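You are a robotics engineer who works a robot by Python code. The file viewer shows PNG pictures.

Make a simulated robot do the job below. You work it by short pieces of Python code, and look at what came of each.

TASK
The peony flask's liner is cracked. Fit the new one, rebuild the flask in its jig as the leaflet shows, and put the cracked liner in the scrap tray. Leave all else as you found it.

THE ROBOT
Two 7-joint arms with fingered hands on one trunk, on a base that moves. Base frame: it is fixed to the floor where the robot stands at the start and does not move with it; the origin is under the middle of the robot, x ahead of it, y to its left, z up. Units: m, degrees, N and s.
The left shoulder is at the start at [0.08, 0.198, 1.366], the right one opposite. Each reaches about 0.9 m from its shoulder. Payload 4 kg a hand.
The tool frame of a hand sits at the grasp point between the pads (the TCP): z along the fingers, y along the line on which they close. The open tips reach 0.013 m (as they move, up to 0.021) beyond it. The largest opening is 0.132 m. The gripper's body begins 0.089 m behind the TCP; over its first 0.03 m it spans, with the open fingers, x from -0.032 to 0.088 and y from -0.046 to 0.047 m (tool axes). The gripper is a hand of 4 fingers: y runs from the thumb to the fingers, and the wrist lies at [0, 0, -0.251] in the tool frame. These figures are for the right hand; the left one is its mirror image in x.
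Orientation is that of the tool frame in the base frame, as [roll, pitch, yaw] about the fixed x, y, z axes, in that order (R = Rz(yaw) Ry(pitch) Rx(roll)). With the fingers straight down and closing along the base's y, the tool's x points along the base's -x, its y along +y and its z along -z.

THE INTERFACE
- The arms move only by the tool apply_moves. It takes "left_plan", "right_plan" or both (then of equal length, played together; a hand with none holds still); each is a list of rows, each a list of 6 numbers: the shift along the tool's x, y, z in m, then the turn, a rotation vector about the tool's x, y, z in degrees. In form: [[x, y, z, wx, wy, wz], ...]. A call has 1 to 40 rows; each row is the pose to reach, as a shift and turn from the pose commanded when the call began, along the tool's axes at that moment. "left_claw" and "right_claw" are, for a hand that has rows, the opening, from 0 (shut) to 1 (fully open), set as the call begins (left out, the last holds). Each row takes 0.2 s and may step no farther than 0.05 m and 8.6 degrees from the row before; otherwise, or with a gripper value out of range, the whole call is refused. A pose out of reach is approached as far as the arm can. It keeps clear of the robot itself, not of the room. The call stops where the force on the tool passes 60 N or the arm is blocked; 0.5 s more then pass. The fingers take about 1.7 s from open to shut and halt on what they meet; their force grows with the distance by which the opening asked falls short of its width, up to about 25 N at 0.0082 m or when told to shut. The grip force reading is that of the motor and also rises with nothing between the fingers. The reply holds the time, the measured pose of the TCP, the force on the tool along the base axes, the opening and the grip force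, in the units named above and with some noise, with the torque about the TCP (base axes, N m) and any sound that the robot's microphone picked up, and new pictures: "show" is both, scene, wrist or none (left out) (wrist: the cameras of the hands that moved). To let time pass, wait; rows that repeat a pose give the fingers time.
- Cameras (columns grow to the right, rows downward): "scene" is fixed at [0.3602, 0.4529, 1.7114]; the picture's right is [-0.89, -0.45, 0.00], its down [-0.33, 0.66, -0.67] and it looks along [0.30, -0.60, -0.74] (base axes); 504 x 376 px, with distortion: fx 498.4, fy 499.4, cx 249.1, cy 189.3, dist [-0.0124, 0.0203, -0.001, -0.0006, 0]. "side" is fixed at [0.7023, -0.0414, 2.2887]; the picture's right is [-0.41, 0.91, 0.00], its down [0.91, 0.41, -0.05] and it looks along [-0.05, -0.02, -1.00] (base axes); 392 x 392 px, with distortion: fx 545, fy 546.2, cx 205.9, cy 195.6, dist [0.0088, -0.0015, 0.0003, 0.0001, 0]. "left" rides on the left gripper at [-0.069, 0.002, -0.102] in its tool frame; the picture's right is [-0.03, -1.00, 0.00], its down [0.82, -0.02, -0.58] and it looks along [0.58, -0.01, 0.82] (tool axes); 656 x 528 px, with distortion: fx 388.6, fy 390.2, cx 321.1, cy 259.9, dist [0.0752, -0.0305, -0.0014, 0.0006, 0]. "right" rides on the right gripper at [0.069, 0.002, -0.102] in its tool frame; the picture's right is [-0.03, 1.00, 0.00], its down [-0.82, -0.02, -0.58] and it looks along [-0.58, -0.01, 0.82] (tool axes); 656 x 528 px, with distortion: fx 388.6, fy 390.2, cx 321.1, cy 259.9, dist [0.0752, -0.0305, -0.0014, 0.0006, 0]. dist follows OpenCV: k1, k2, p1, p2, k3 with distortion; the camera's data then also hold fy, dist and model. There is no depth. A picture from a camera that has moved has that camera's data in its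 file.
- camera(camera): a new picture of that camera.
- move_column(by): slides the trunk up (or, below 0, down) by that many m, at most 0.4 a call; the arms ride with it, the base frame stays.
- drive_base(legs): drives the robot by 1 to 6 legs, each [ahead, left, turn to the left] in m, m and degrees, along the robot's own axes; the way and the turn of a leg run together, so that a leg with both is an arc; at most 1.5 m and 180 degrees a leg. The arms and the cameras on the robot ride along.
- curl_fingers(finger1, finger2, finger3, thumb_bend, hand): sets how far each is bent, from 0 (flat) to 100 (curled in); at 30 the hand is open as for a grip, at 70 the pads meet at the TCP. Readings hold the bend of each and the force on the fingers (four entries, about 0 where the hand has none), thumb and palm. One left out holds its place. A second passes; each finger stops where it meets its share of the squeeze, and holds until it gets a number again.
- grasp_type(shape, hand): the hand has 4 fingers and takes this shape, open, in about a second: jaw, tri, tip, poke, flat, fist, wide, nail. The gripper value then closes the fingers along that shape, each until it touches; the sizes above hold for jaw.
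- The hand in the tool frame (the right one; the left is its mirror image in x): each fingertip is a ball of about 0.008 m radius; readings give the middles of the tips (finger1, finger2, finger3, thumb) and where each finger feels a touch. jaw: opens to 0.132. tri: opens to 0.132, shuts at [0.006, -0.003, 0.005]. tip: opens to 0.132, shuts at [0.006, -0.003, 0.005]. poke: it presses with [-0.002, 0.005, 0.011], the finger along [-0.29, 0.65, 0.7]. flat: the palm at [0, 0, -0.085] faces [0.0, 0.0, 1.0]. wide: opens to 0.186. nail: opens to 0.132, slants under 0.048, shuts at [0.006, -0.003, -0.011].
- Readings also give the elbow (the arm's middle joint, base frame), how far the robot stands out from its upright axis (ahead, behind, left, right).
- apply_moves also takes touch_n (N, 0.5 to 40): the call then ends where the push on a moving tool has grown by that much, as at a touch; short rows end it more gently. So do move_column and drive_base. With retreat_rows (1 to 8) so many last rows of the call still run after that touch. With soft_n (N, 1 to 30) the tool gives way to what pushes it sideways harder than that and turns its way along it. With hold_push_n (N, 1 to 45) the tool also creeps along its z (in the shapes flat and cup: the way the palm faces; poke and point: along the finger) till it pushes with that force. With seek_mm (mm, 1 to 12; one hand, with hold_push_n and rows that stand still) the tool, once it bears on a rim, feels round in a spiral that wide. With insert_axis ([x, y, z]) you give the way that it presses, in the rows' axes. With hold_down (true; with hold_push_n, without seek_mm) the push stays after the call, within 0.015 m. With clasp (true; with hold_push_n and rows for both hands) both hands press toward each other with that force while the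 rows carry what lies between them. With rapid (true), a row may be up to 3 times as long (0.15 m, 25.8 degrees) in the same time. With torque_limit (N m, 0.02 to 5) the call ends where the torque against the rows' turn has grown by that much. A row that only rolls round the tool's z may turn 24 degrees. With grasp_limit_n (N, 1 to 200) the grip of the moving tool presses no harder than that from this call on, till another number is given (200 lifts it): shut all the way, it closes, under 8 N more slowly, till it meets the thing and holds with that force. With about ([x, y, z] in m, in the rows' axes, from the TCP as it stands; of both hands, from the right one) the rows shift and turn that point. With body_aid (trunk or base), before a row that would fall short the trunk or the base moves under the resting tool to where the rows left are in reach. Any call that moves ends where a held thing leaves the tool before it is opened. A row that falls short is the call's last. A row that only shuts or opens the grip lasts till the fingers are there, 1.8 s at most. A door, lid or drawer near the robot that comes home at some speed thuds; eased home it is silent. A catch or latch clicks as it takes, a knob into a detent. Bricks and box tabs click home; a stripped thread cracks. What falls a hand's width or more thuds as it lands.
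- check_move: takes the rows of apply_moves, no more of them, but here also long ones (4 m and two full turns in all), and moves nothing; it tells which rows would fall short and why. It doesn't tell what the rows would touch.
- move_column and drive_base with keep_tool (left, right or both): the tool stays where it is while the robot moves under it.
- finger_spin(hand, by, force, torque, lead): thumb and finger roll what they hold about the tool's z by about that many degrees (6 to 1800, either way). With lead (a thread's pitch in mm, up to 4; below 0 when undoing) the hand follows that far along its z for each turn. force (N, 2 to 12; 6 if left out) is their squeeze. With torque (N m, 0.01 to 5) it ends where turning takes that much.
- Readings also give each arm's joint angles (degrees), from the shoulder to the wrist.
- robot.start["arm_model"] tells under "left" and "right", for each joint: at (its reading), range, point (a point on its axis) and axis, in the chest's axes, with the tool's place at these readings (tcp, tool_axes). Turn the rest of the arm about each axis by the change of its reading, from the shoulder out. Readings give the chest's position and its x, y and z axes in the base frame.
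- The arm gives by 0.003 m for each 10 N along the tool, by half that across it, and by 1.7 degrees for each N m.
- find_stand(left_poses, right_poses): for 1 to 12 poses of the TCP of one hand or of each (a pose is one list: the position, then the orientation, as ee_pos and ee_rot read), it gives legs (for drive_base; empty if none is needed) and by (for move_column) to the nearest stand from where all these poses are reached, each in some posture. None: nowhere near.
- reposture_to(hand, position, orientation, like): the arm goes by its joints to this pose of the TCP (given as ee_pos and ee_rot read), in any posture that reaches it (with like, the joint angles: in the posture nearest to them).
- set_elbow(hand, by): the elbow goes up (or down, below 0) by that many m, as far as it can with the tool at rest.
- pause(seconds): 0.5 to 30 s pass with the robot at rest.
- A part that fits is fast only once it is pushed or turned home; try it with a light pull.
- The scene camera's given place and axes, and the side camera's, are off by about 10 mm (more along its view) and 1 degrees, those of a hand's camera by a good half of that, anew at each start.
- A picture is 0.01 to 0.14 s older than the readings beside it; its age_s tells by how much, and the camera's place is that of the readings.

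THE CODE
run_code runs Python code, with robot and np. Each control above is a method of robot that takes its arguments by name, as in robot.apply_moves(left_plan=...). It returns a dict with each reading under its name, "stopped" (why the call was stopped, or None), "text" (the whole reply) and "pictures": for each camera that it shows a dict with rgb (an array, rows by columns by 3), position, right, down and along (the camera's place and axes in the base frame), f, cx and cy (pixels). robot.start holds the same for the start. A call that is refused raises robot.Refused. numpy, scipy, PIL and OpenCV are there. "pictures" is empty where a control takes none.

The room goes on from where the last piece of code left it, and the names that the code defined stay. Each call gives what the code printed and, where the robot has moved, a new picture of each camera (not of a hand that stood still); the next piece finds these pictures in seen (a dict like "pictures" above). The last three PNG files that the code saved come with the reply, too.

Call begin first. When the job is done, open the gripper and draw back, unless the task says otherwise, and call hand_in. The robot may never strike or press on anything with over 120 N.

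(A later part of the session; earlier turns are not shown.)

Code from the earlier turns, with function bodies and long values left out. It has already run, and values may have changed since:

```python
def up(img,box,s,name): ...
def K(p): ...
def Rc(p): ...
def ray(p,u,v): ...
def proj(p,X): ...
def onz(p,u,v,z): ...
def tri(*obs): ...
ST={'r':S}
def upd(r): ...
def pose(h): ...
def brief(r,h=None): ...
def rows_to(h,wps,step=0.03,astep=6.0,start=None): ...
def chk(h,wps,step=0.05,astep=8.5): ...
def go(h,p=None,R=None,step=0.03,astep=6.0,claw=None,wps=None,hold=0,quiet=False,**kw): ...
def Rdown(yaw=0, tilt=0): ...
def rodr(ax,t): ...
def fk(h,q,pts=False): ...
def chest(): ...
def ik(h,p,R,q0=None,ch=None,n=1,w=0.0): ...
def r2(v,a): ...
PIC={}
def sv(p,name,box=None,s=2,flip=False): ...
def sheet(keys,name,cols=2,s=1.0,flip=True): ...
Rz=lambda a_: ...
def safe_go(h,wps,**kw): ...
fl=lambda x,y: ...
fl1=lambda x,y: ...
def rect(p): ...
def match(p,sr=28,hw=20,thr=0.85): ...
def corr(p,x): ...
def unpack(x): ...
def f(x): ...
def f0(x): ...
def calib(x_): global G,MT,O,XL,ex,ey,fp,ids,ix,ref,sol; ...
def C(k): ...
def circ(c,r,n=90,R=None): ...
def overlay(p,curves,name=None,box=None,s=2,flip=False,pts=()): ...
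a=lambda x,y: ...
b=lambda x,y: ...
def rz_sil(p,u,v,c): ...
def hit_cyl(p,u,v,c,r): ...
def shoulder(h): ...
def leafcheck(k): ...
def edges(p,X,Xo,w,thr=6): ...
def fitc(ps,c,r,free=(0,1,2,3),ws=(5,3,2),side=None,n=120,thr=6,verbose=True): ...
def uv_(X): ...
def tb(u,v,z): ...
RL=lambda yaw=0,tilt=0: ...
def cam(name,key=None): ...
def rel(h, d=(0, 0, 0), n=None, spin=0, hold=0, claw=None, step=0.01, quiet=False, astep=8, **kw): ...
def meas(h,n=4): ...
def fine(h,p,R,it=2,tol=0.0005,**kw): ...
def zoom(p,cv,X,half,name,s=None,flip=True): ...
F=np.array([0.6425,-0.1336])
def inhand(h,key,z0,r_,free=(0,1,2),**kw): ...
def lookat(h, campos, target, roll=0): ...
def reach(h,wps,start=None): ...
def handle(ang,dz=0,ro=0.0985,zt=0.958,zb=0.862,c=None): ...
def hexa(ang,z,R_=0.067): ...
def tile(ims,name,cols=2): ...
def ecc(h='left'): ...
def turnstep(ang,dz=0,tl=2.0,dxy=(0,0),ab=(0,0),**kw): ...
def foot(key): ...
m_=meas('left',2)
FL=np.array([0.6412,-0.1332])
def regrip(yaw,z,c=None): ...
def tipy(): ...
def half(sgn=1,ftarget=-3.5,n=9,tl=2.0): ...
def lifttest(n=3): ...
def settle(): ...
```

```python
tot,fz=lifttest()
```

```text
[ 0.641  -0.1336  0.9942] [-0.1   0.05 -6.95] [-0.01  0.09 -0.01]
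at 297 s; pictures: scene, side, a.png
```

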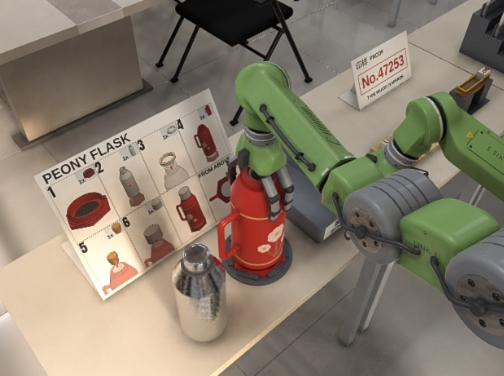

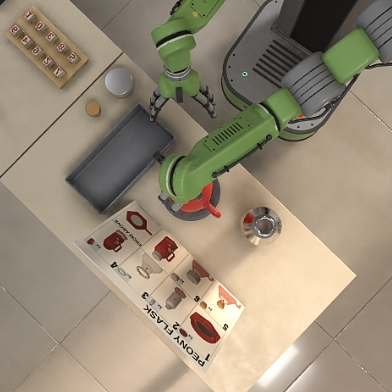

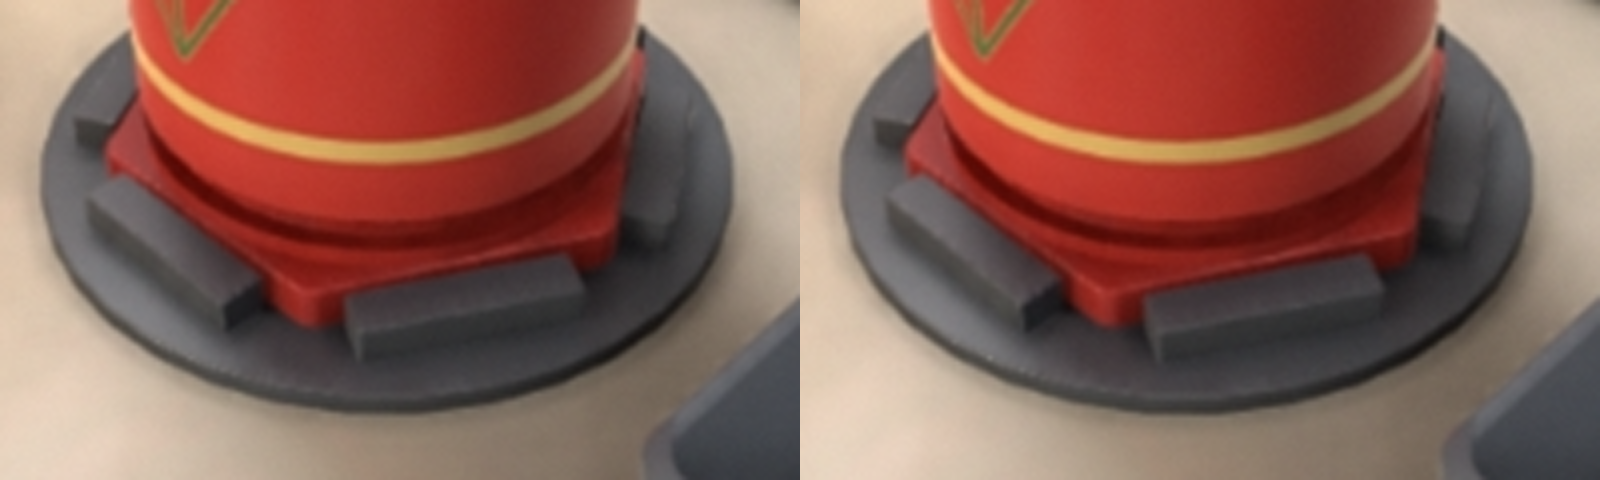

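```python
settle()
if regrip(-111,0.994): r=half()
tile([foot('w8')],'a.png',1)
```

```text
settled [ 0.6416 -0.1343  0.9936] [-0.3 -1.5  2.2]
left t 309.5 p [0.6412, -0.1333, 0.9933] r [179.9, -0.3, -111.1] F [0.3, 0.8, 0.3] T [0.01, 0.02, -0.03] op 0.1314 g 0.1 ff [0.0, 0.0, 0.1, 0.0, 0.0, 0.0]
  >> left joints allow a turn about the tool's z of: [150.0, -200.0]
left t 311.9 p [0.6413, -0.1334, 0.9932] r [-180.0, -0.2, -111.1] F [-1.2, -0.2, -0.2] T [0.0, -0.05, -0.05] op 0.1018 g 25.1 ff [21.7, 22.4, 22.0, 0.1, 21.5, 0.0]
  >> left joints allow a turn about the tool's z of: [150.0, -200.0]
[[-0.018, 0.0586, 0.0061], [0.0185, 0.0579, 0.0063], [0.0183, -0.059, 0.0061], [-0.0191, -0.0581, 0.0059]]
about (0, -0.00015000000000000083)
yaw -91.1 [179.7, 0.0] [0.6408, -0.1343, 0.9951] F [0.6, 1.3, 0.0] T [0.04, 0.0, -0.02] []
yaw -71.2 [179.7, 0.1] [0.6408, -0.1344, 0.9976] F [-0.2, 1.1, -2.6] T [-0.1, -0.02, 0.02] []
yaw -51.2 [179.9, 0.2] [0.639, -0.1336, 0.9981] F [-0.5, -0.7, -1.9] T [0.01, -0.04, 0.0] []
yaw -31.1 [179.9, 0.3] [0.6406, -0.133, 0.9975] F [0.3, -0.1, -2.8] T [-0.03, -0.06, 0.02] []
yaw -11.3 [-179.9, 0.2] [0.6416, -0.1332, 0.9966] F [0.3, 0.2, -2.8] T [-0.12, -0.01, 0.0] []
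yaw 8.7 [179.9, 0.3] [0.6409, -0.1333, 0.999] F [-0.4, -1.1, -1.7] T [-0.07, 0.0, 0.01] []
yaw 28.7 [180.0, 0.3] [0.6413, -0.1329, 0.9995] F [-0.4, 0.4, -2.4] T [-0.03, -0.01, 0.02] []
yaw 48.7 [-179.8, 0.3] [0.6414, -0.1321, 1.0001] F [0.6, 0.9, -2.4] T [0.05, -0.04, -0.04] []
yaw 68.7 [-179.7, 0.2] [0.6393, -0.134, 0.9997] F [0.1, 0.0, -2.9] T [0.05, 0.0, 0.0] []
at 331 s; pictures: scene, left, side, a.png
```

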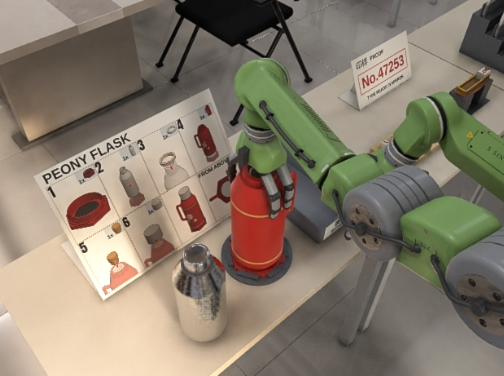

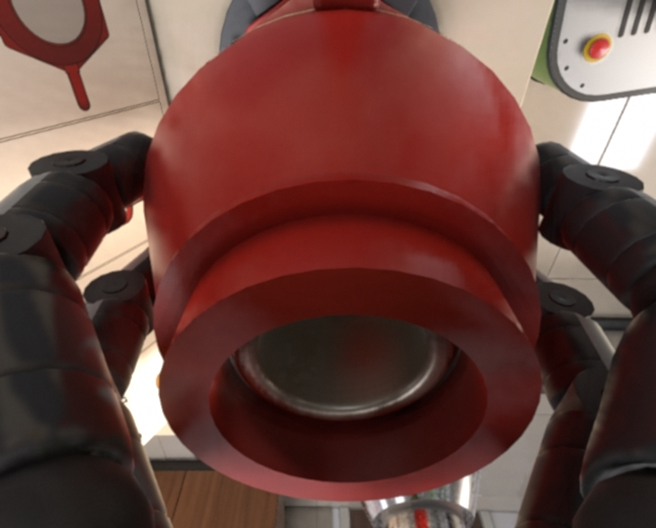

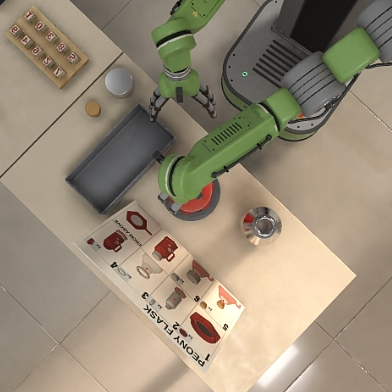

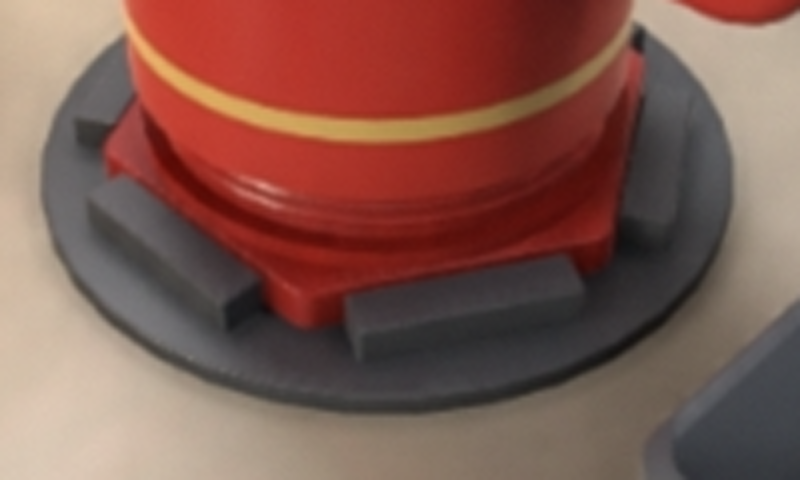

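```python
r=rel('left',(0,0,0.02),step=0.002,touch_n=4)
im1=foot('t0')
if not r['stopped']:
    r=rel('left',spin=90,astep=6,hold=2)
SH=tb(-0.05,0.37,0)[:2]
print(np.linalg.norm(shoulder('left')[:2]-SH),np.linalg.norm(shoulder('left')[:2]-F))
p,R=pose('left');print(reach('left',[((*FL,1.275),R),(tb(0.0,0.19,1.275),R),((*SH,1.26),R),((*SH,0.965),R)]))
tile([im1,foot('t1')],'a.png')
```

```text
left t 333.9 p [0.6405, -0.1329, 1.0207] r [-179.7, 0.2, 68.6] F [-0.4, -0.4, -2.4] T [0.02, -0.01, -0.01] op 0.1016 g 25.3 ff [22.8, 22.9, 23.4, 0.0, 22.5, 0.0]
  >> left joints allow a turn about the tool's z of: [330.0, -20.0]
left t 337.8 p [0.6408, -0.1327, 1.0206] r [179.9, 0.3, -21.0] F [0.4, -0.2, -2.9] T [0.0, -0.04, -0.05] op 0.1006 g 25.3 ff [23.1, 23.6, 23.1, 0.0, 24.1, 0.1]
  >> left joints allow a turn about the tool's z of: [240.0, -110.0]
0.5903251629077634 0.5926691681377405
(True, 'every row is in reach')
at 338 s; pictures: scene, left, side, a.png
```

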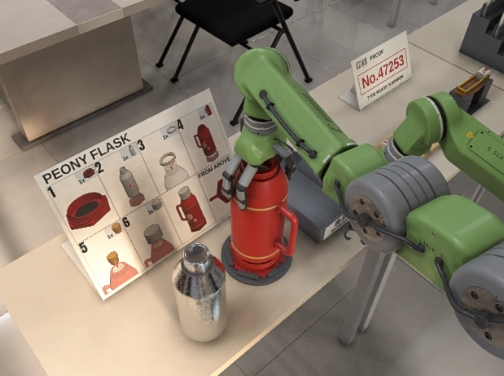

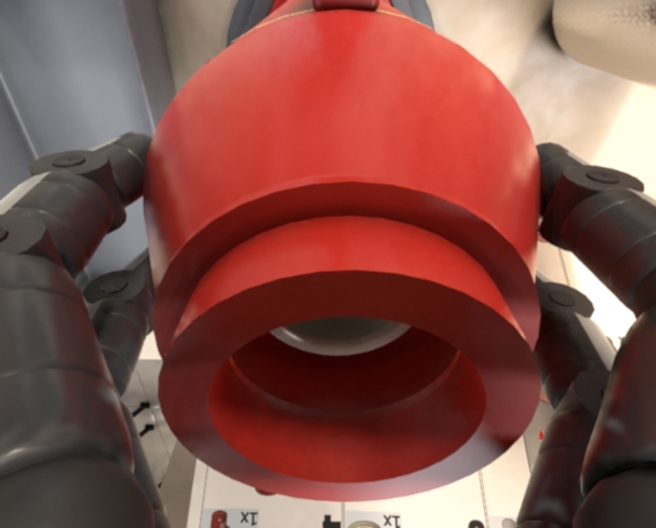

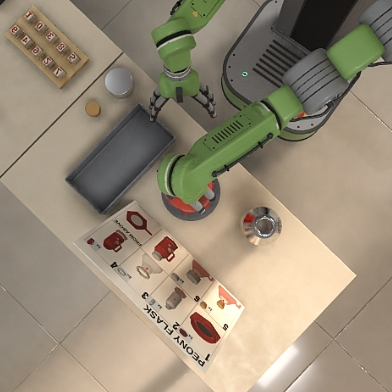

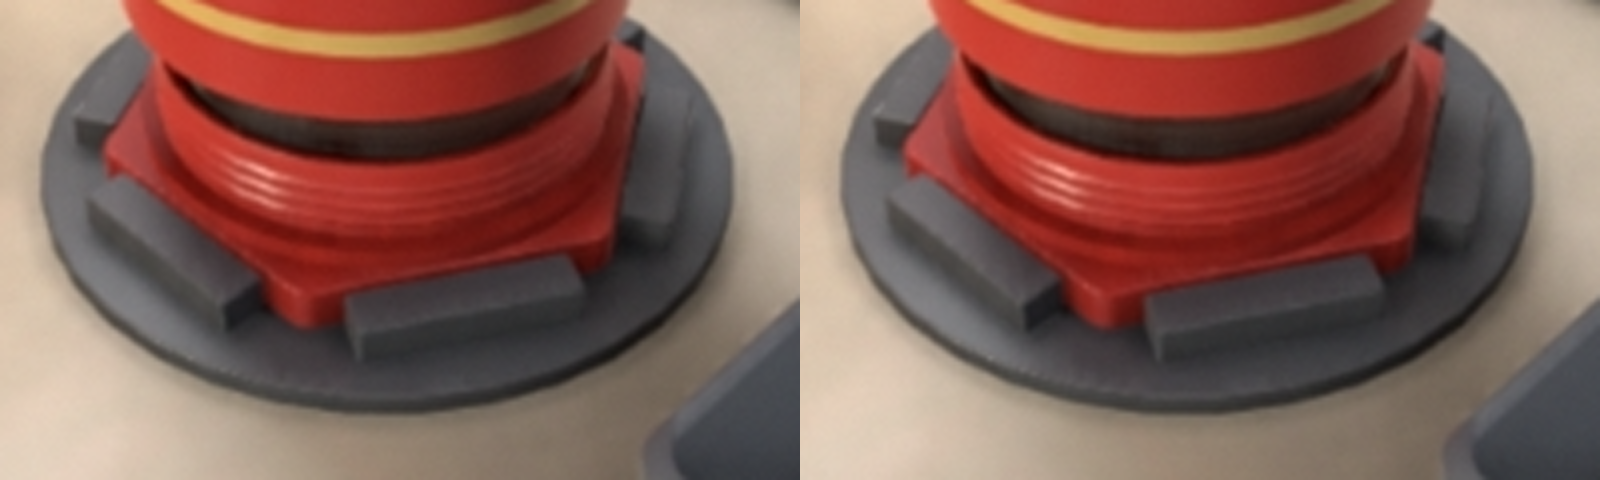

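```python
RS=RL(-21,0)
for z in (1.08,1.14,1.20,1.275):
    r=go('left',(*FL,z),RS,step=0.005,touch_n=5,hold=1)
    if r['stopped']:break
cam('right','w9');sv(PIC['w9'],'a.png',flip=True)
```

```text
left t 340.9 p [0.6403, -0.1327, 1.0793] r [179.9, 0.3, -20.9] F [0.6, 0.4, -2.3] T [-0.05, 0.0, 0.01] op 0.1005 g 25.1 ff [23.2, 23.6, 23.2, 0.0, 24.0, 0.1]
  >> left joints allow a turn about the tool's z of: [230.0, -120.0]
left t 344.2 p [0.6414, -0.1341, 1.1412] r [-179.9, -0.4, -21.1] F [-0.7, -0.5, -2.7] T [-0.02, -0.03, -0.02] op 0.1005 g 25.0 ff [23.3, 23.5, 22.9, 0.0, 23.8, 0.1]
  >> left joints allow a turn about the tool's z of: [230.0, -140.0]
left t 347.3 p [0.6409, -0.1332, 1.1989] r [179.9, -0.1, -21.2] F [0.1, 0.7, -3.5] T [0.03, -0.03, 0.02] op 0.1005 g 24.9 ff [23.4, 23.5, 23.0, 0.1, 23.9, 0.0]
  >> left joints allow a turn about the tool's z of: [220.0, -140.0]
left t 351.2 p [0.6413, -0.1325, 1.2761] r [179.9, 0.1, -21.0] F [-0.2, 0.6, -2.3] T [-0.01, 0.0, -0.03] op 0.1005 g 24.8 ff [23.3, 23.6, 23.0, 0.1, 24.1, 0.1]
  >> left joints allow a turn about the tool's z of: [210.0, -140.0]
at 351 s; pictures: scene, left, side, a.png
```

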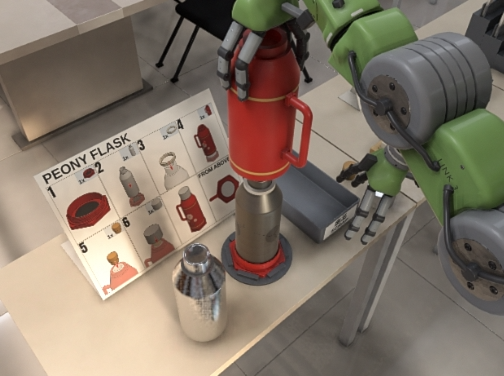

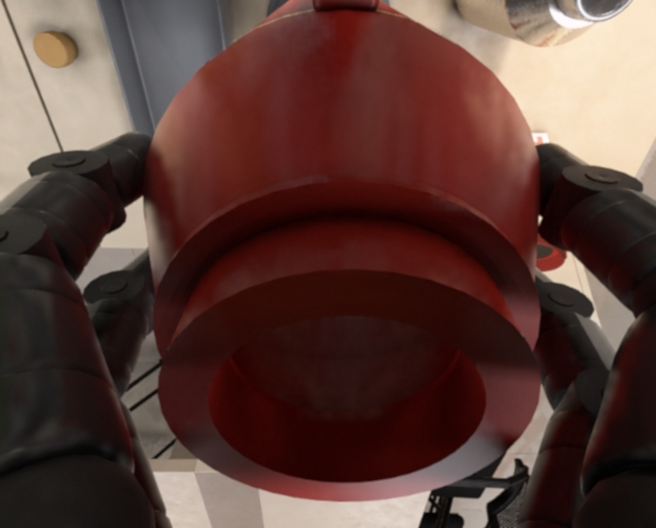

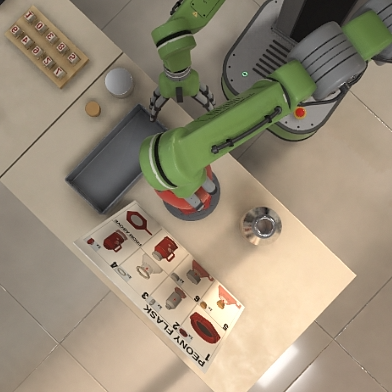

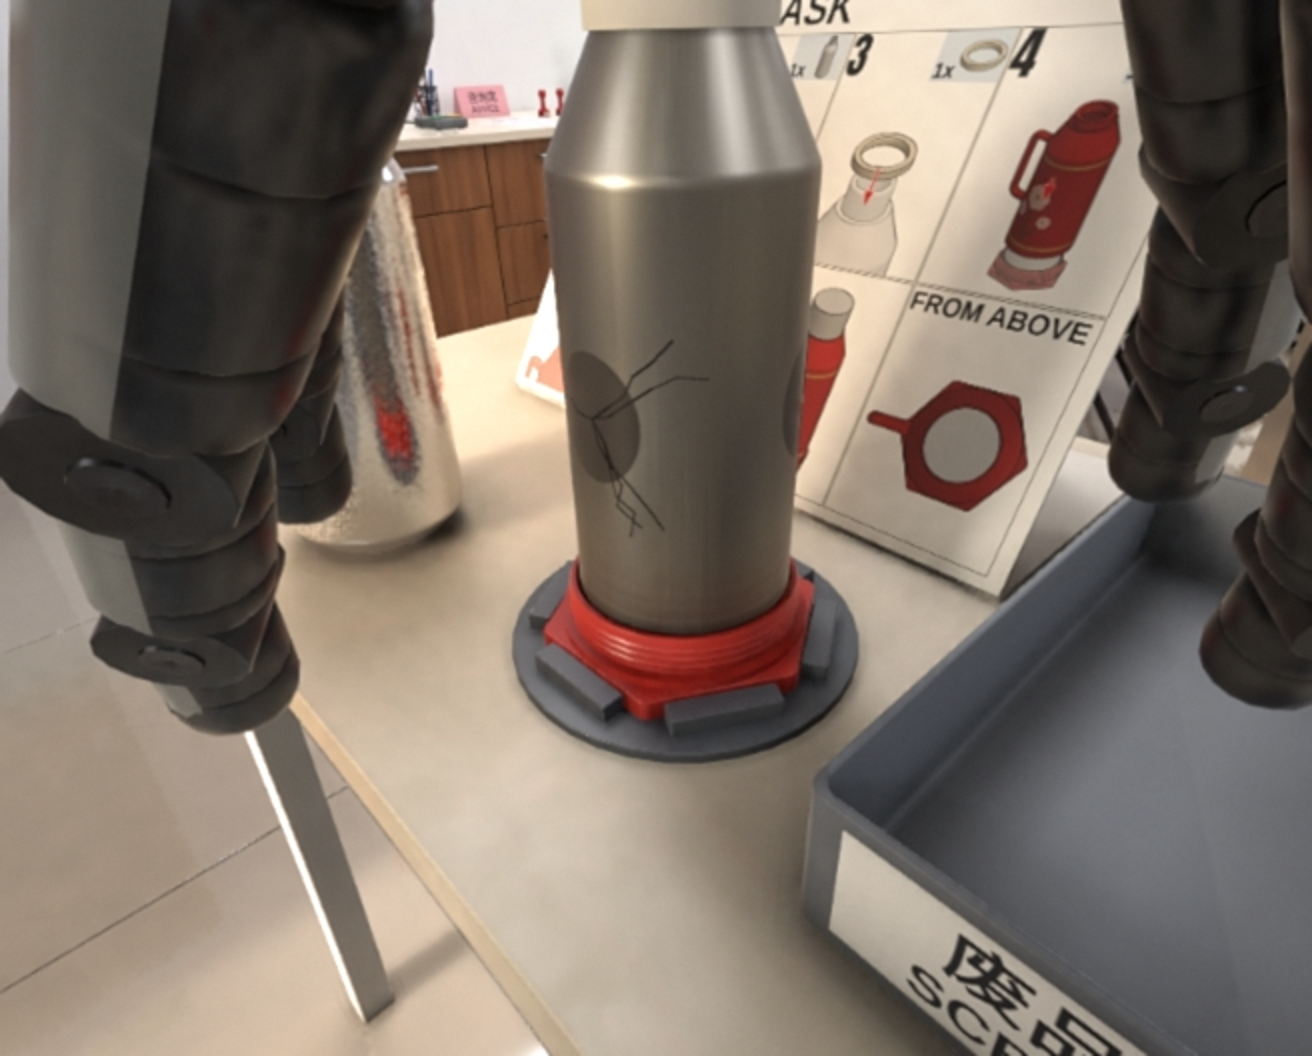

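```python
r=go('left',wps=[(tb(0.0,0.19,1.275),RS),((*SH,1.27),RS)],step=0.02,hold=2)
if not r['stopped']: r=go('left',(*SH,0.99),RS,step=0.015,hold=2)
if not r['stopped']:
    r=rel('left',(0,0,-0.03),step=0.002,touch_n=4)
    shell_put=meas('left');print(shell_put[0],shell_put[1].as_euler('xyz',degrees=True),shell_put[2],shell_put[3])
```

```text
left t 356.9 p [0.723, 0.2297, 1.2691] r [-179.9, -0.3, -21.0] F [0.7, -0.4, -1.8] T [-0.02, 0.0, 0.02] op 0.1003 g 24.4 ff [23.2, 23.6, 23.0, 0.1, 24.0, 0.0]
  >> left joints allow a turn about the tool's z of: [170.0, -180.0]
left t 361.6 p [0.7229, 0.2309, 0.9895] r [179.9, 0.0, -20.9] F [0.2, 0.3, -3.5] T [0.03, -0.05, 0.0] op 0.1003 g 24.9 ff [23.1, 23.1, 22.8, 0.0, 23.8, 0.0]
  >> left joints allow a turn about the tool's z of: [200.0, -140.0]
STOPPED: stopped in row 15 (left hand): the force on the tool changed by as much as was asked; the commanded pose now lies on the row's line, as far along as the tool got
left t 365.1 p [0.7239, 0.2326, 0.9668] r [179.8, 0.1, -20.9] F [-0.8, 0.6, -2.2] T [-0.06, 0.02, 0.0] op 0.1003 g 25.7 ff [23.1, 23.1, 22.8, 0.0, 23.8, 0.0]
  >> left joints allow a turn about the tool's z of: [200.0, -140.0]
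  >> stopped in row 15 (left hand): the force on the tool changed by as much as was asked; the commanded pose now lies on the row's line, as far along as the tool got
[0.7239 0.2326 0.9668] [179.875   0.    -20.9  ] [-0.575 -0.1   -1.1  ] [-0.0475  0.0275  0.0075]
at 367 s; pictures: scene, left, side
```

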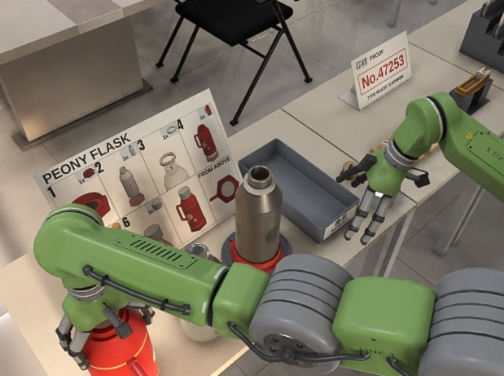

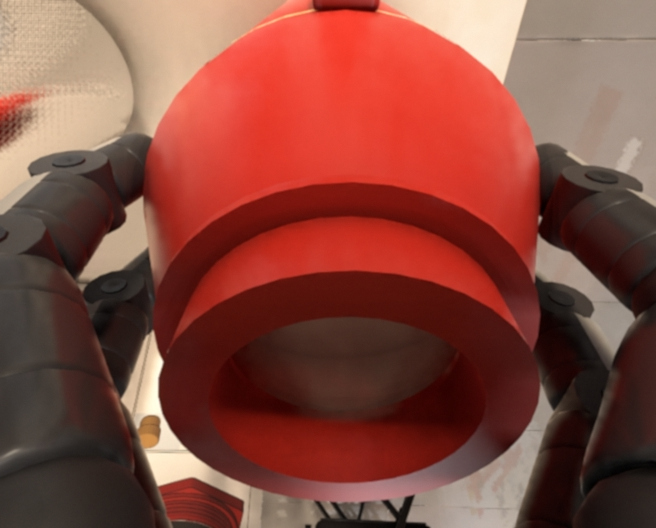

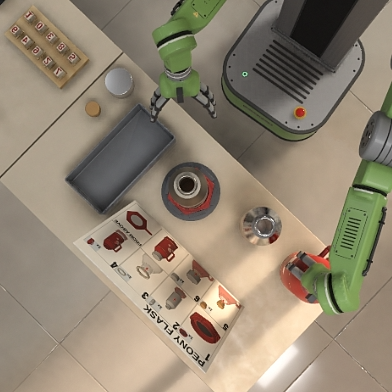

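```python
rel('left',(0,0,-0.0005),n=1,hold=1,quiet=True)
r=rel('left',claw=1.0,hold=3)
r=rel('left',(0,0,0.12),step=0.015)
cam('left','shell_tab')
if safe_go('left',[((*SH,1.14),RS),(tb(-0.06,0.16,1.15),RL(-70,0))],hold=2): cam('left','l7')
if safe_go('left',[(tb(-0.03,0.0,1.11),RL(-21,0))],hold=2): cam('left','l8')
sheet(['shell_tab','l7','l8'],'a.png')
```

```text
left t 369.9 p [0.7229, 0.231, 0.9668] r [-180.0, 0.0, -20.9] F [-0.3, -0.6, 0.1] T [-0.03, 0.01, 0.0] op 0.132 g 0.1 ff [0.1, 0.0, 0.0, 0.0, 0.1, 0.0]
  >> left joints allow a turn about the tool's z of: [200.0, -140.0]
left t 372.0 p [0.7236, 0.2309, 1.0867] r [-180.0, 0.0, -20.9] F [0.7, 0.1, -1.1] T [0.01, 0.02, -0.03] op 0.132 g 0.2 ff [0.0, 0.0, 0.0, 0.0, 0.0, 0.0]
  >> left joints allow a turn about the tool's z of: [190.0, -160.0]
left t 375.7 p [0.6426, 0.0373, 1.1499] r [-179.9, -0.1, -70.0] F [-0.2, -0.1, 0.9] T [0.01, 0.02, -0.02] op 0.132 g 0.0 ff [0.0, 0.1, 0.1, 0.1, 0.1, 0.0]
  >> left joints allow a turn about the tool's z of: [150.0, -210.0]
left t 378.9 p [0.6142, -0.1212, 1.1093] r [-180.0, 0.5, -20.9] F [0.0, 0.2, 0.0] T [0.01, 0.0, -0.01] op 0.132 g 0.1 ff [0.0, 0.0, 0.0, 0.0, 0.0, 0.0]
  >> left joints allow a turn about the tool's z of: [230.0, -140.0]
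at 379 s; pictures: scene, left, side, a.png
```

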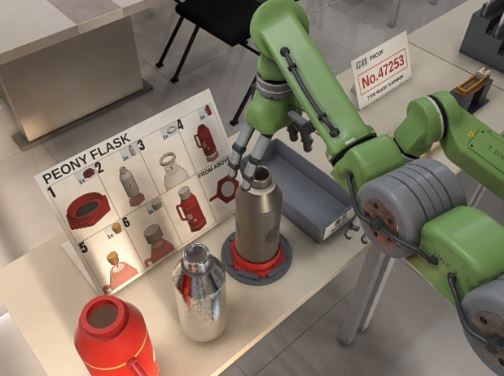

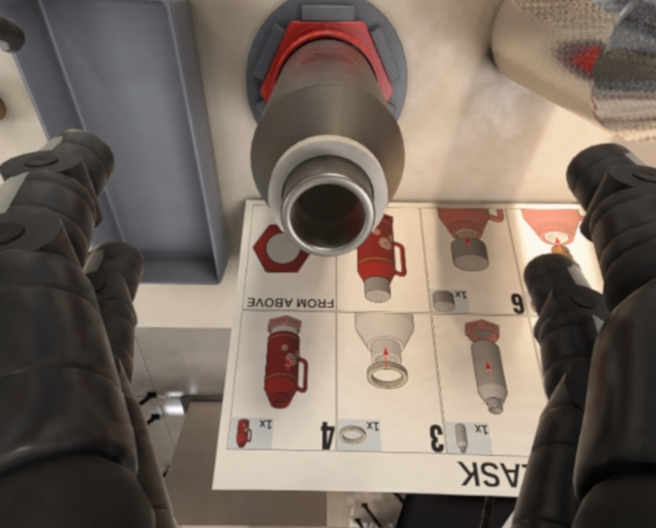

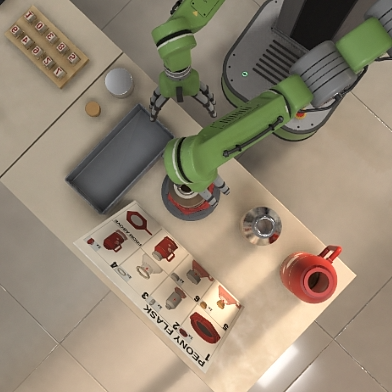

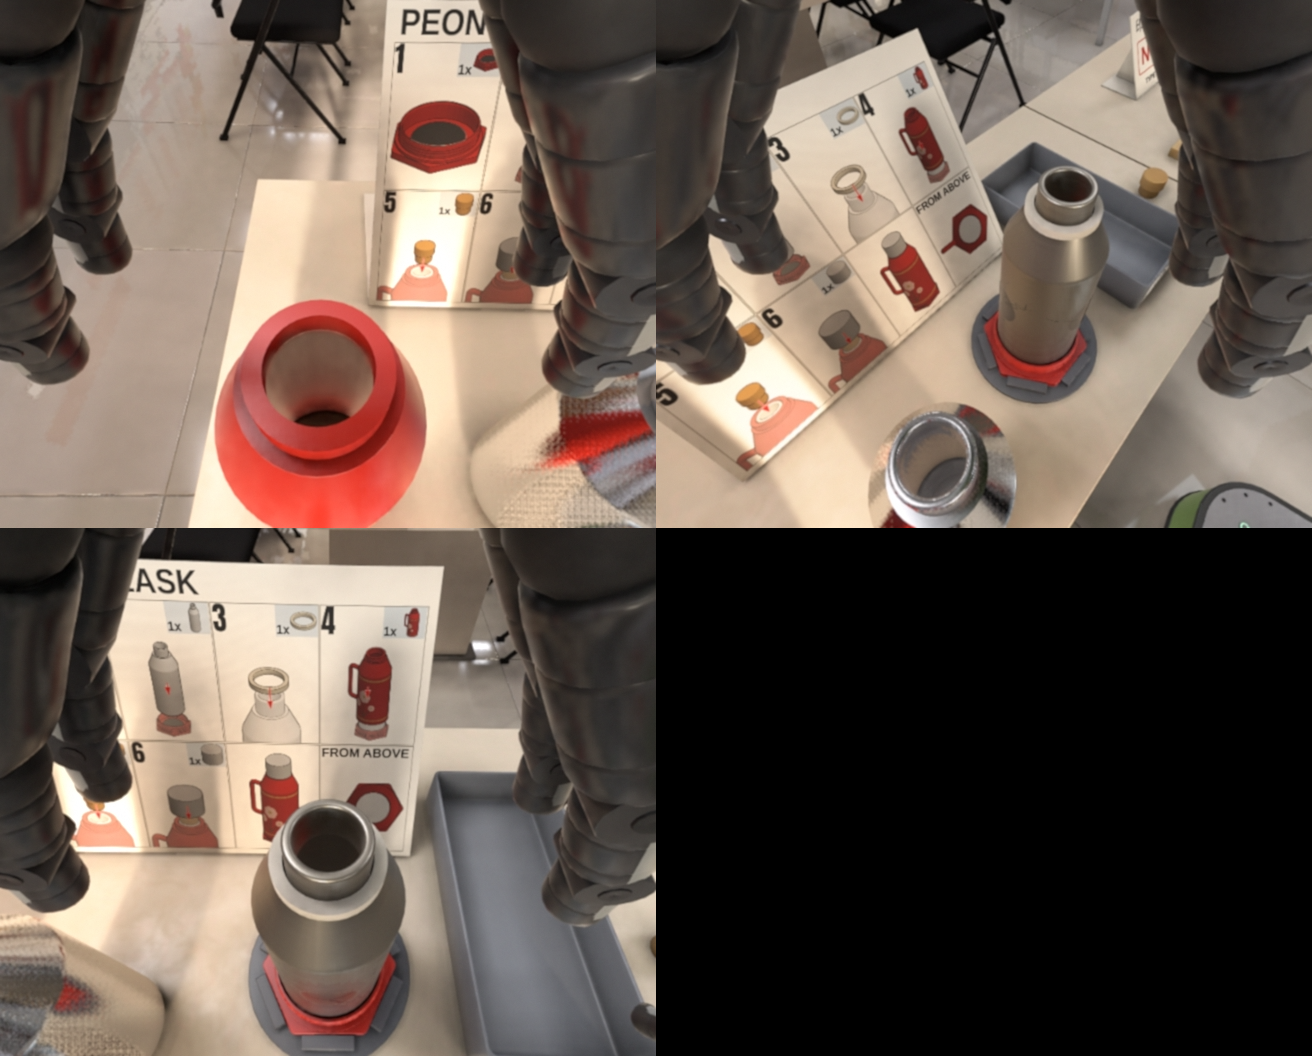

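```python
PW2=lookat('right',tb(-0.19,-0.20,1.09),tb(0,0,0.99));print(uv_(PW2[0]))
if safe_go('right',[PW2],hold=2): cam('right','w10')
prof=[(0.0222,1.046),(0.0295,1.028),(0.0295,1.021),(0.046,0.981)]
cv=[circ([*F,z],r_) for r_,z in prof]
tile([zoom(C(k),cv,[*F,1.025],h_,None,s=s_) for k,h_,s_ in (('w10',80,5),('l7',66,6),('l8',100,4))]+[zoom(C('w10'),[],[*F,1.025],80,None,s=5)],'a.png')
```

```text
[-0.1107 -0.1166  1.0462]
right t 381.1 p [0.4988, -0.2052, 1.0419] r [180.0, 34.8, -153.7] F [0.2, 0.1, 0.0] T [0.01, 0.0, 0.0] op 0.1318 g 0.1 ff [0.0, 0.1, 0.0, 0.1, 0.0, 0.1]
  >> right joints allow a turn about the tool's z of: [150.0, -190.0]
at 381 s; pictures: scene, right, side, a.png
```

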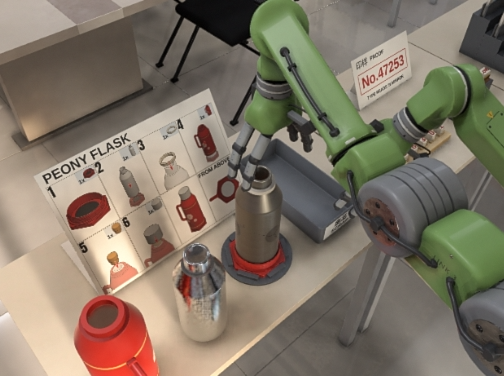

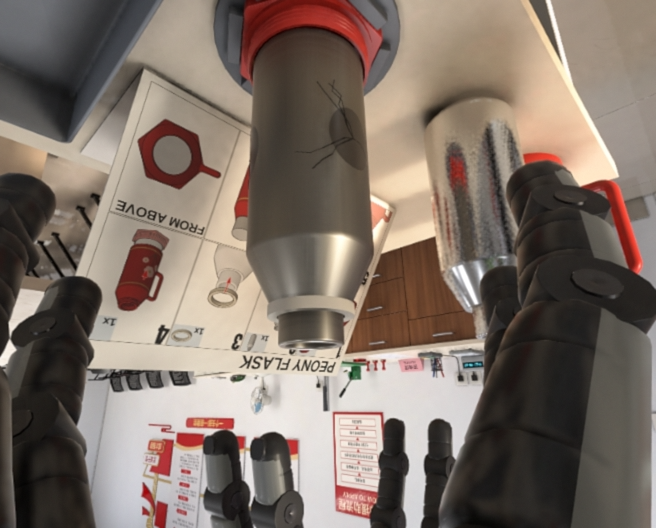

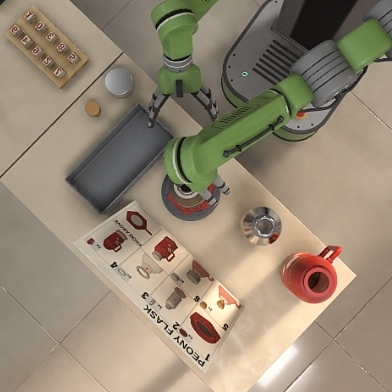

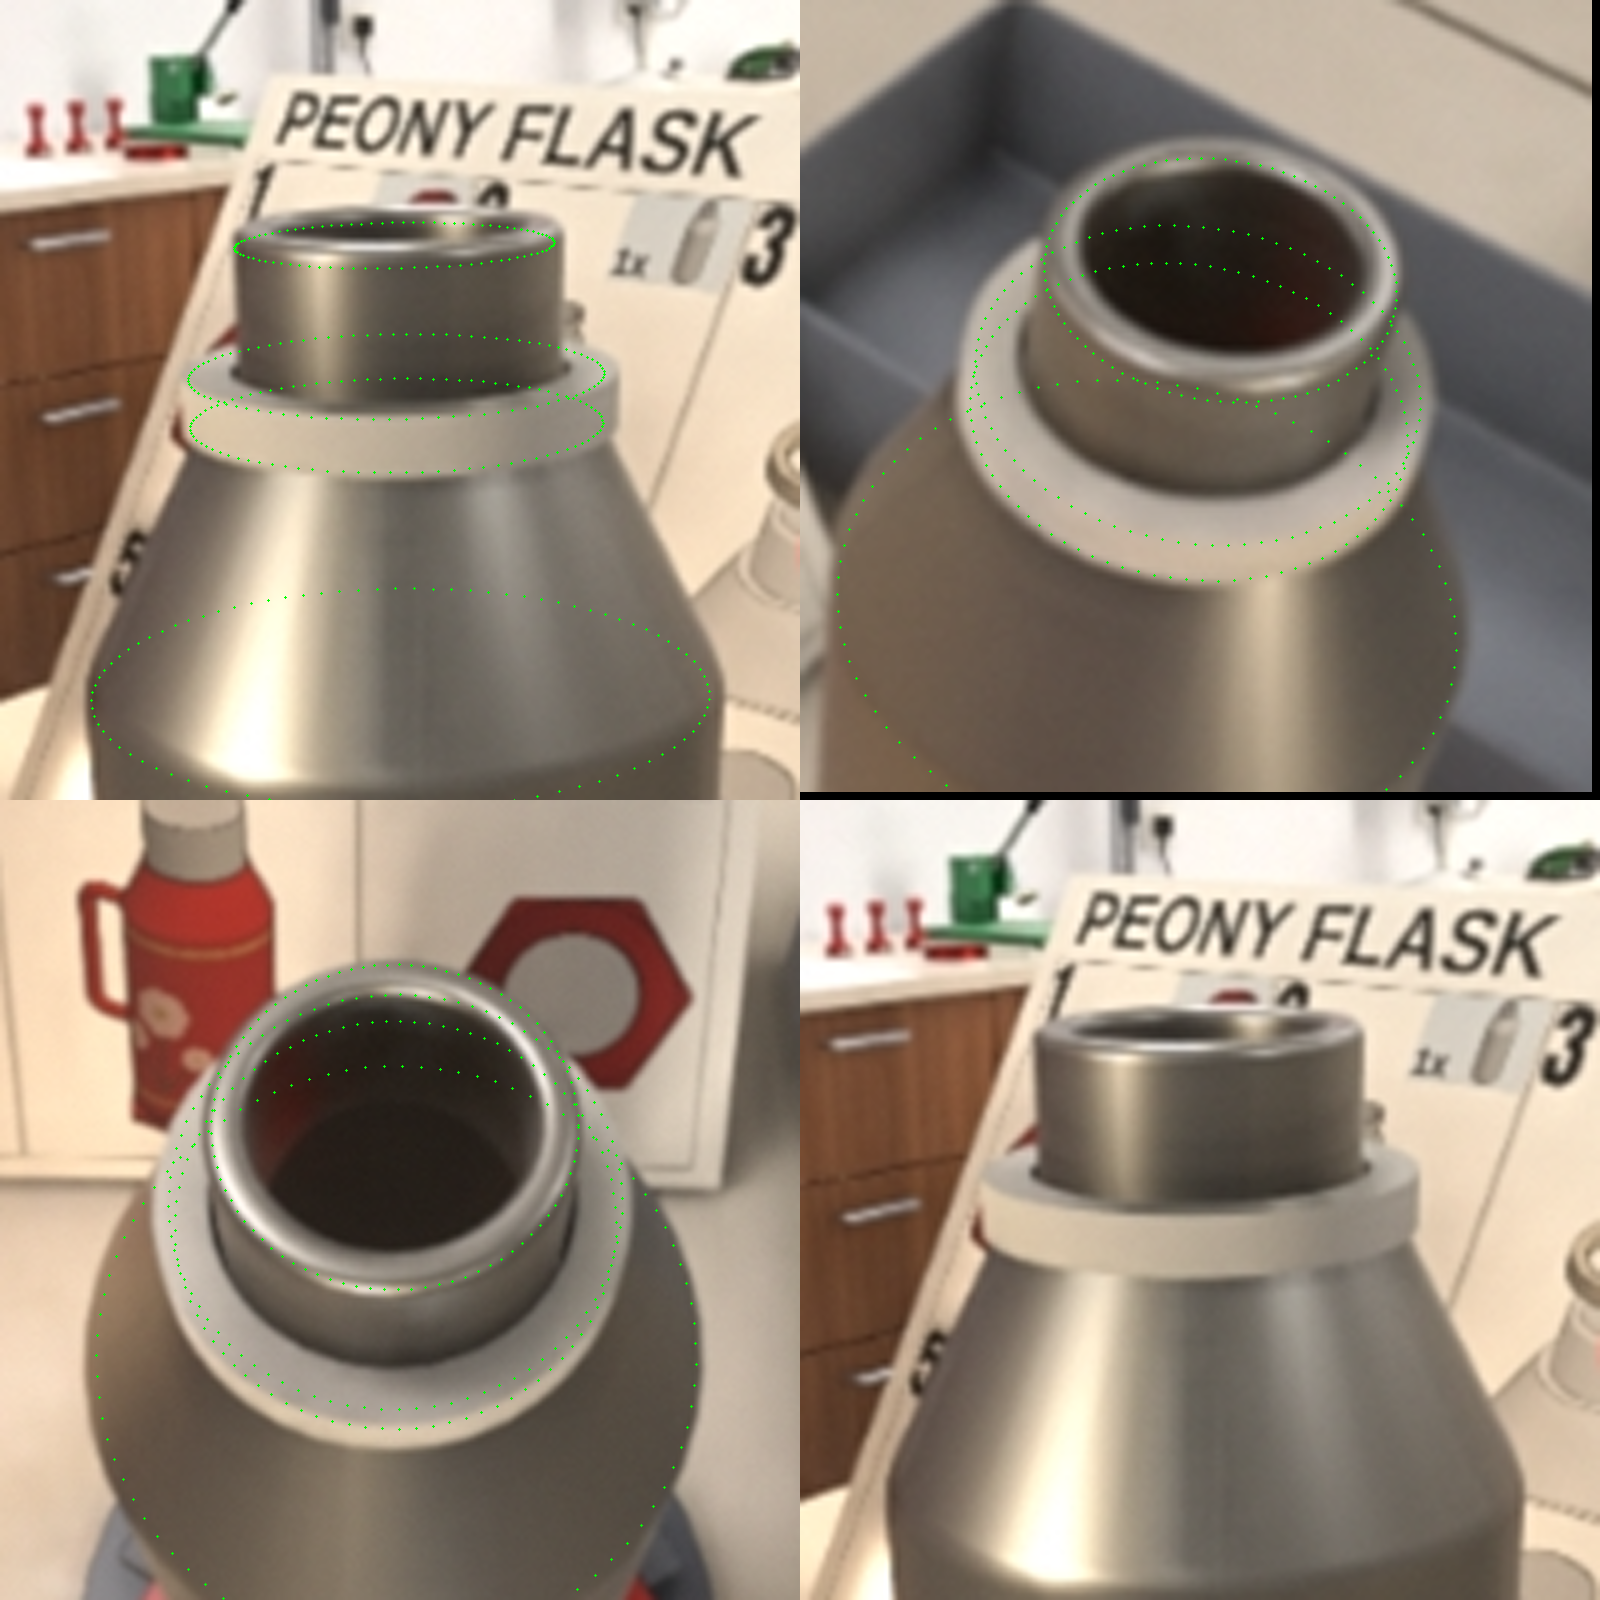

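```python
x=fitc(['l7','l8','w10'],[*F,1.021],.031,side=(0.3,1),ws=(3,2))
for k in ('l7','l8'): fitc([k],x[:3],x[3],free=(0,1),side=(0.2,1),ws=(3,2))
RG=RL(-21,0);FR=np.array([0.6420,-0.1335])
go('left',(*FR,1.075),RG,claw=0.6,step=0.012,hold=3)
r=go('left',(*FR,1.031),RG,step=0.005,hold=2,touch_n=4)
m_=meas('left');print(m_[0],m_[1].as_euler('xyz',degrees=True),ST['r']['left_fingertips'])
cam('right','w11');cam('left','l9');x=fitc(['l9'],[*F,1.029],.031,free=(0,1),side=(0.2,1),ws=(8,4,2))
tile([zoom(C('w11'),[],[*F,1.025],80,None,s=5),zoom(C('l9'),[circ(x[:3],x[3])],[*F,1.03],200,None,s=2)],'a.png')
```

```text
fit [ 0.6419 -0.133   1.0208  0.0311] n 105 med 0.14
fit [ 0.6429 -0.1347  1.0208  0.0311] n 50 med 0.04
fit [ 0.6419 -0.133   1.0208  0.0311] n 52 med 0.02
left t 383.4 p [0.6426, -0.1348, 1.0741] r [-179.8, -0.1, -21.0] F [-0.1, 0.0, -0.4] T [-0.02, -0.01, 0.0] op 0.0787 g 0.0 ff [0.0, 0.0, 0.1, 0.0, 0.1, 0.0]
  >> left joints allow a turn about the tool's z of: [230.0, -120.0]
left t 385.8 p [0.6417, -0.1329, 1.0302] r [-179.8, 0.0, -21.0] F [0.1, -0.3, -0.6] T [-0.01, 0.02, 0.0] op 0.0787 g 0.0 ff [0.0, 0.0, 0.0, 0.0, 0.0, 0.0]
  >> left joints allow a turn about the tool's z of: [230.0, -120.0]
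[ 0.6416 -0.1329  1.0303] [-179.8    0.   -21. ] [[-0.0183, 0.0467, 0.0051], [0.018, 0.0472, 0.0052], [0.0177, -0.0466, 0.0053], [-0.0193, -0.0477, 0.0069]]
fit [ 0.6413 -0.1314  1.029   0.031 ] n 28 med 0.49
at 388 s; pictures: scene, right, left, side, a.png
```

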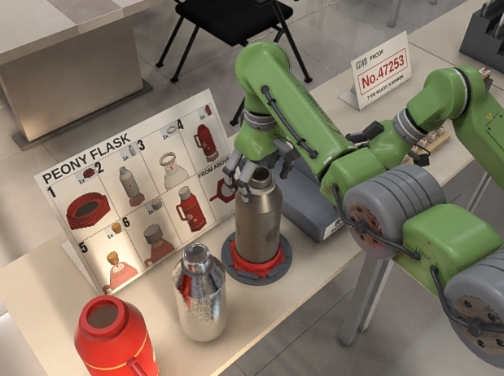

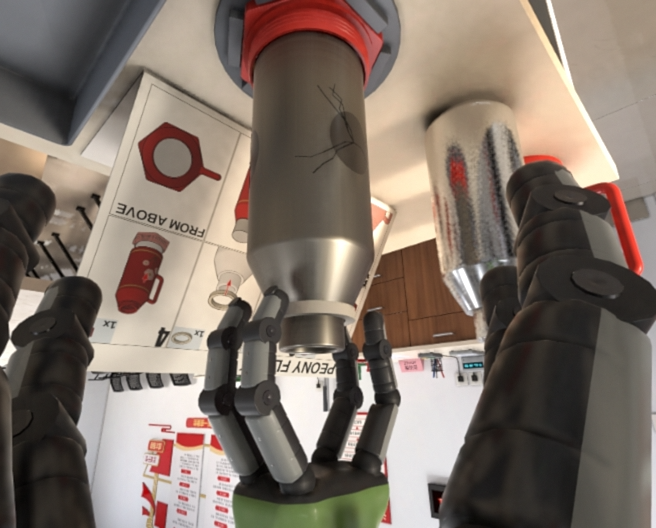

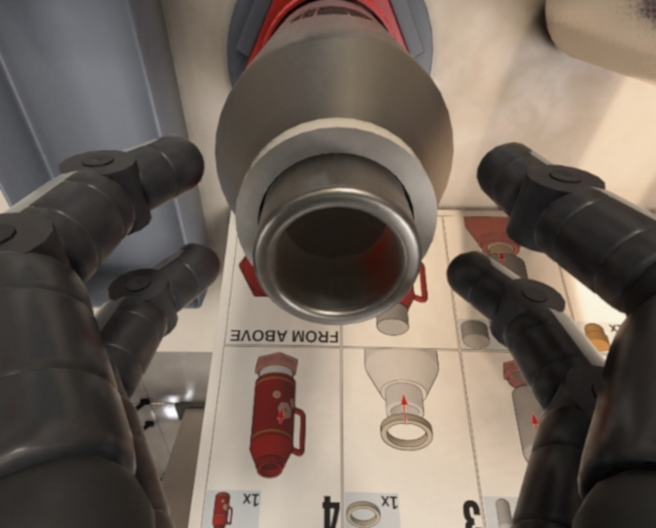

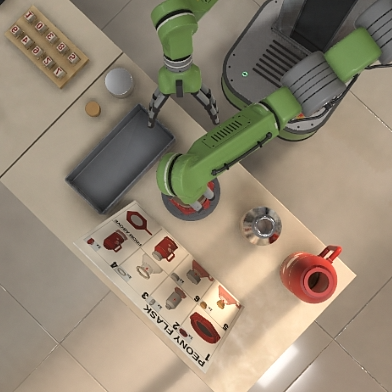

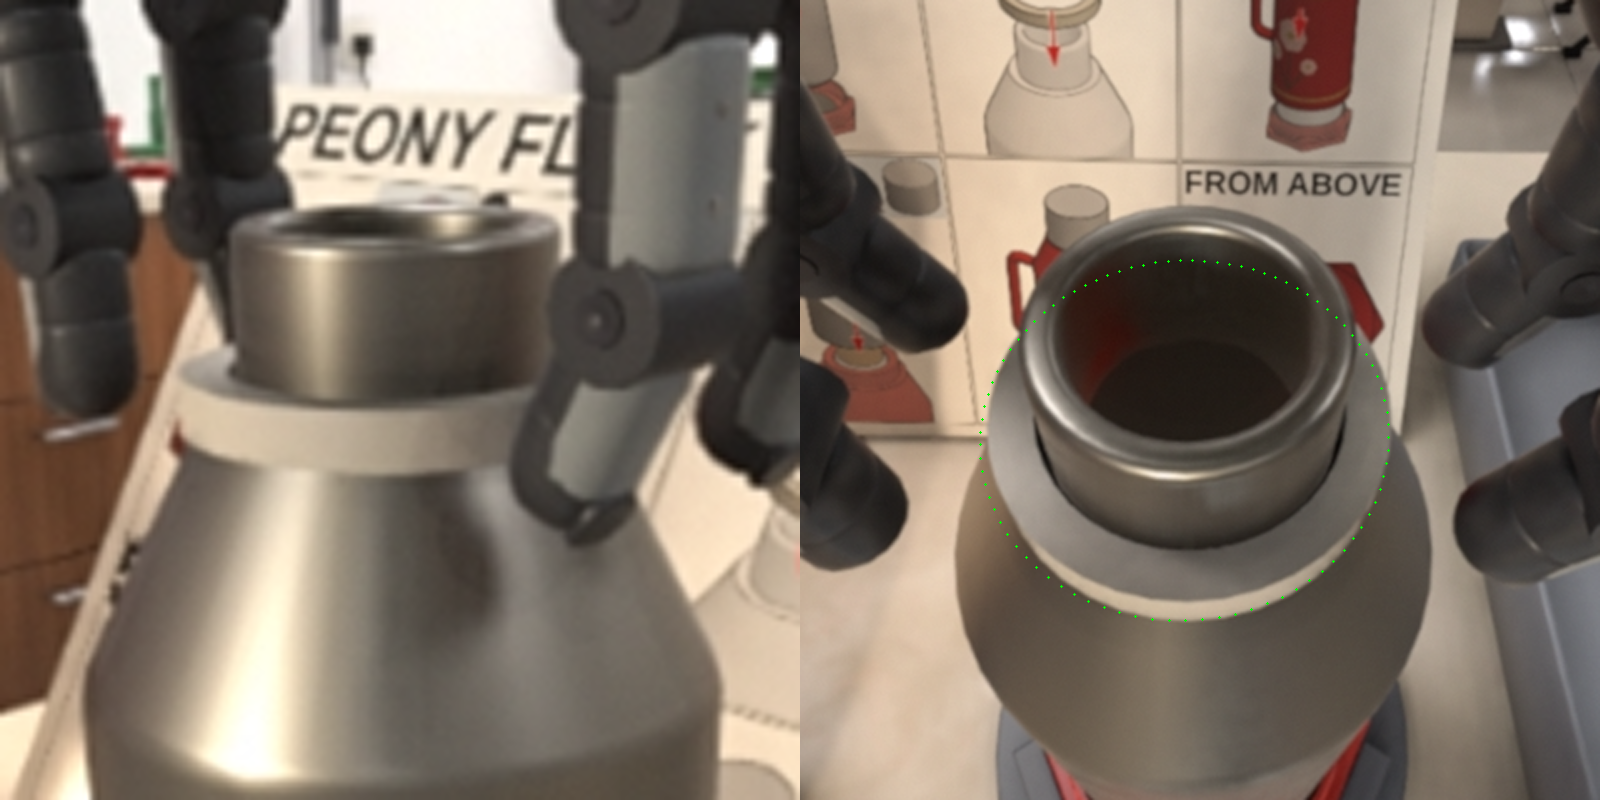

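```python
r=rel('left',claw=0.0,hold=8,grasp_limit_n=6)
r=upd(robot.pause(seconds=1));brief(r,'left');print(r['left_fingertips'],r.get('left_touch'))
ring_grip=meas('left');print(ring_grip[0],ring_grip[2]);cam('left','ring_grip');cam('right','w12')
r=rel('left',(0,0,0.006),step=0.001,touch_n=3)
cam('right','w13');cam('left','l10')
tile([zoom(C('w12'),[],[*F,1.025],80,None,s=5),zoom(C('w13'),[],[*F,1.025],80,None,s=5)],'a.png')
```

```text
left t 390.9 p [0.6416, -0.133, 1.0302] r [-179.8, 0.0, -21.0] F [0.0, -0.5, 1.0] T [-0.02, -0.02, 0.02] op 0.0477 g 5.9 ff [4.3, 4.5, 2.8, 0.1, 6.2, 0.1]
  >> left joints allow a turn about the tool's z of: [230.0, -120.0]
left t 391.9 p [0.6416, -0.133, 1.0302] r [-179.8, 0.0, -21.0] F [0.1, 0.8, -0.4] T [-0.02, -0.04, 0.0] op 0.0477 g 6.0 ff [4.2, 4.6, 2.7, 0.0, 6.2, 0.0]
[[-0.0183, 0.0315, 0.0044], [0.0179, 0.0298, 0.0049], [0.018, -0.0294, 0.0048], [-0.019, -0.0332, 0.0047]] [[-0.0153, 0.0261, 0.0052], [0.0158, 0.0245, 0.0052], [0.0159, -0.0261, 0.0046], [-0.0163, -0.0269, 0.0048]]
[ 0.6416 -0.1329  1.0302] [ 0.3   -0.15   0.275]
left t 395.6 p [0.6417, -0.1346, 1.0366] r [-179.8, -0.1, -21.0] F [-0.7, -0.5, -0.3] T [0.01, 0.0, 0.0] op 0.0474 g 6.0 ff [4.3, 4.0, 3.2, 0.1, 5.7, 0.1]
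  >> left joints allow a turn about the tool's z of: [230.0, -120.0]
at 396 s; pictures: scene, left, side, a.png
```

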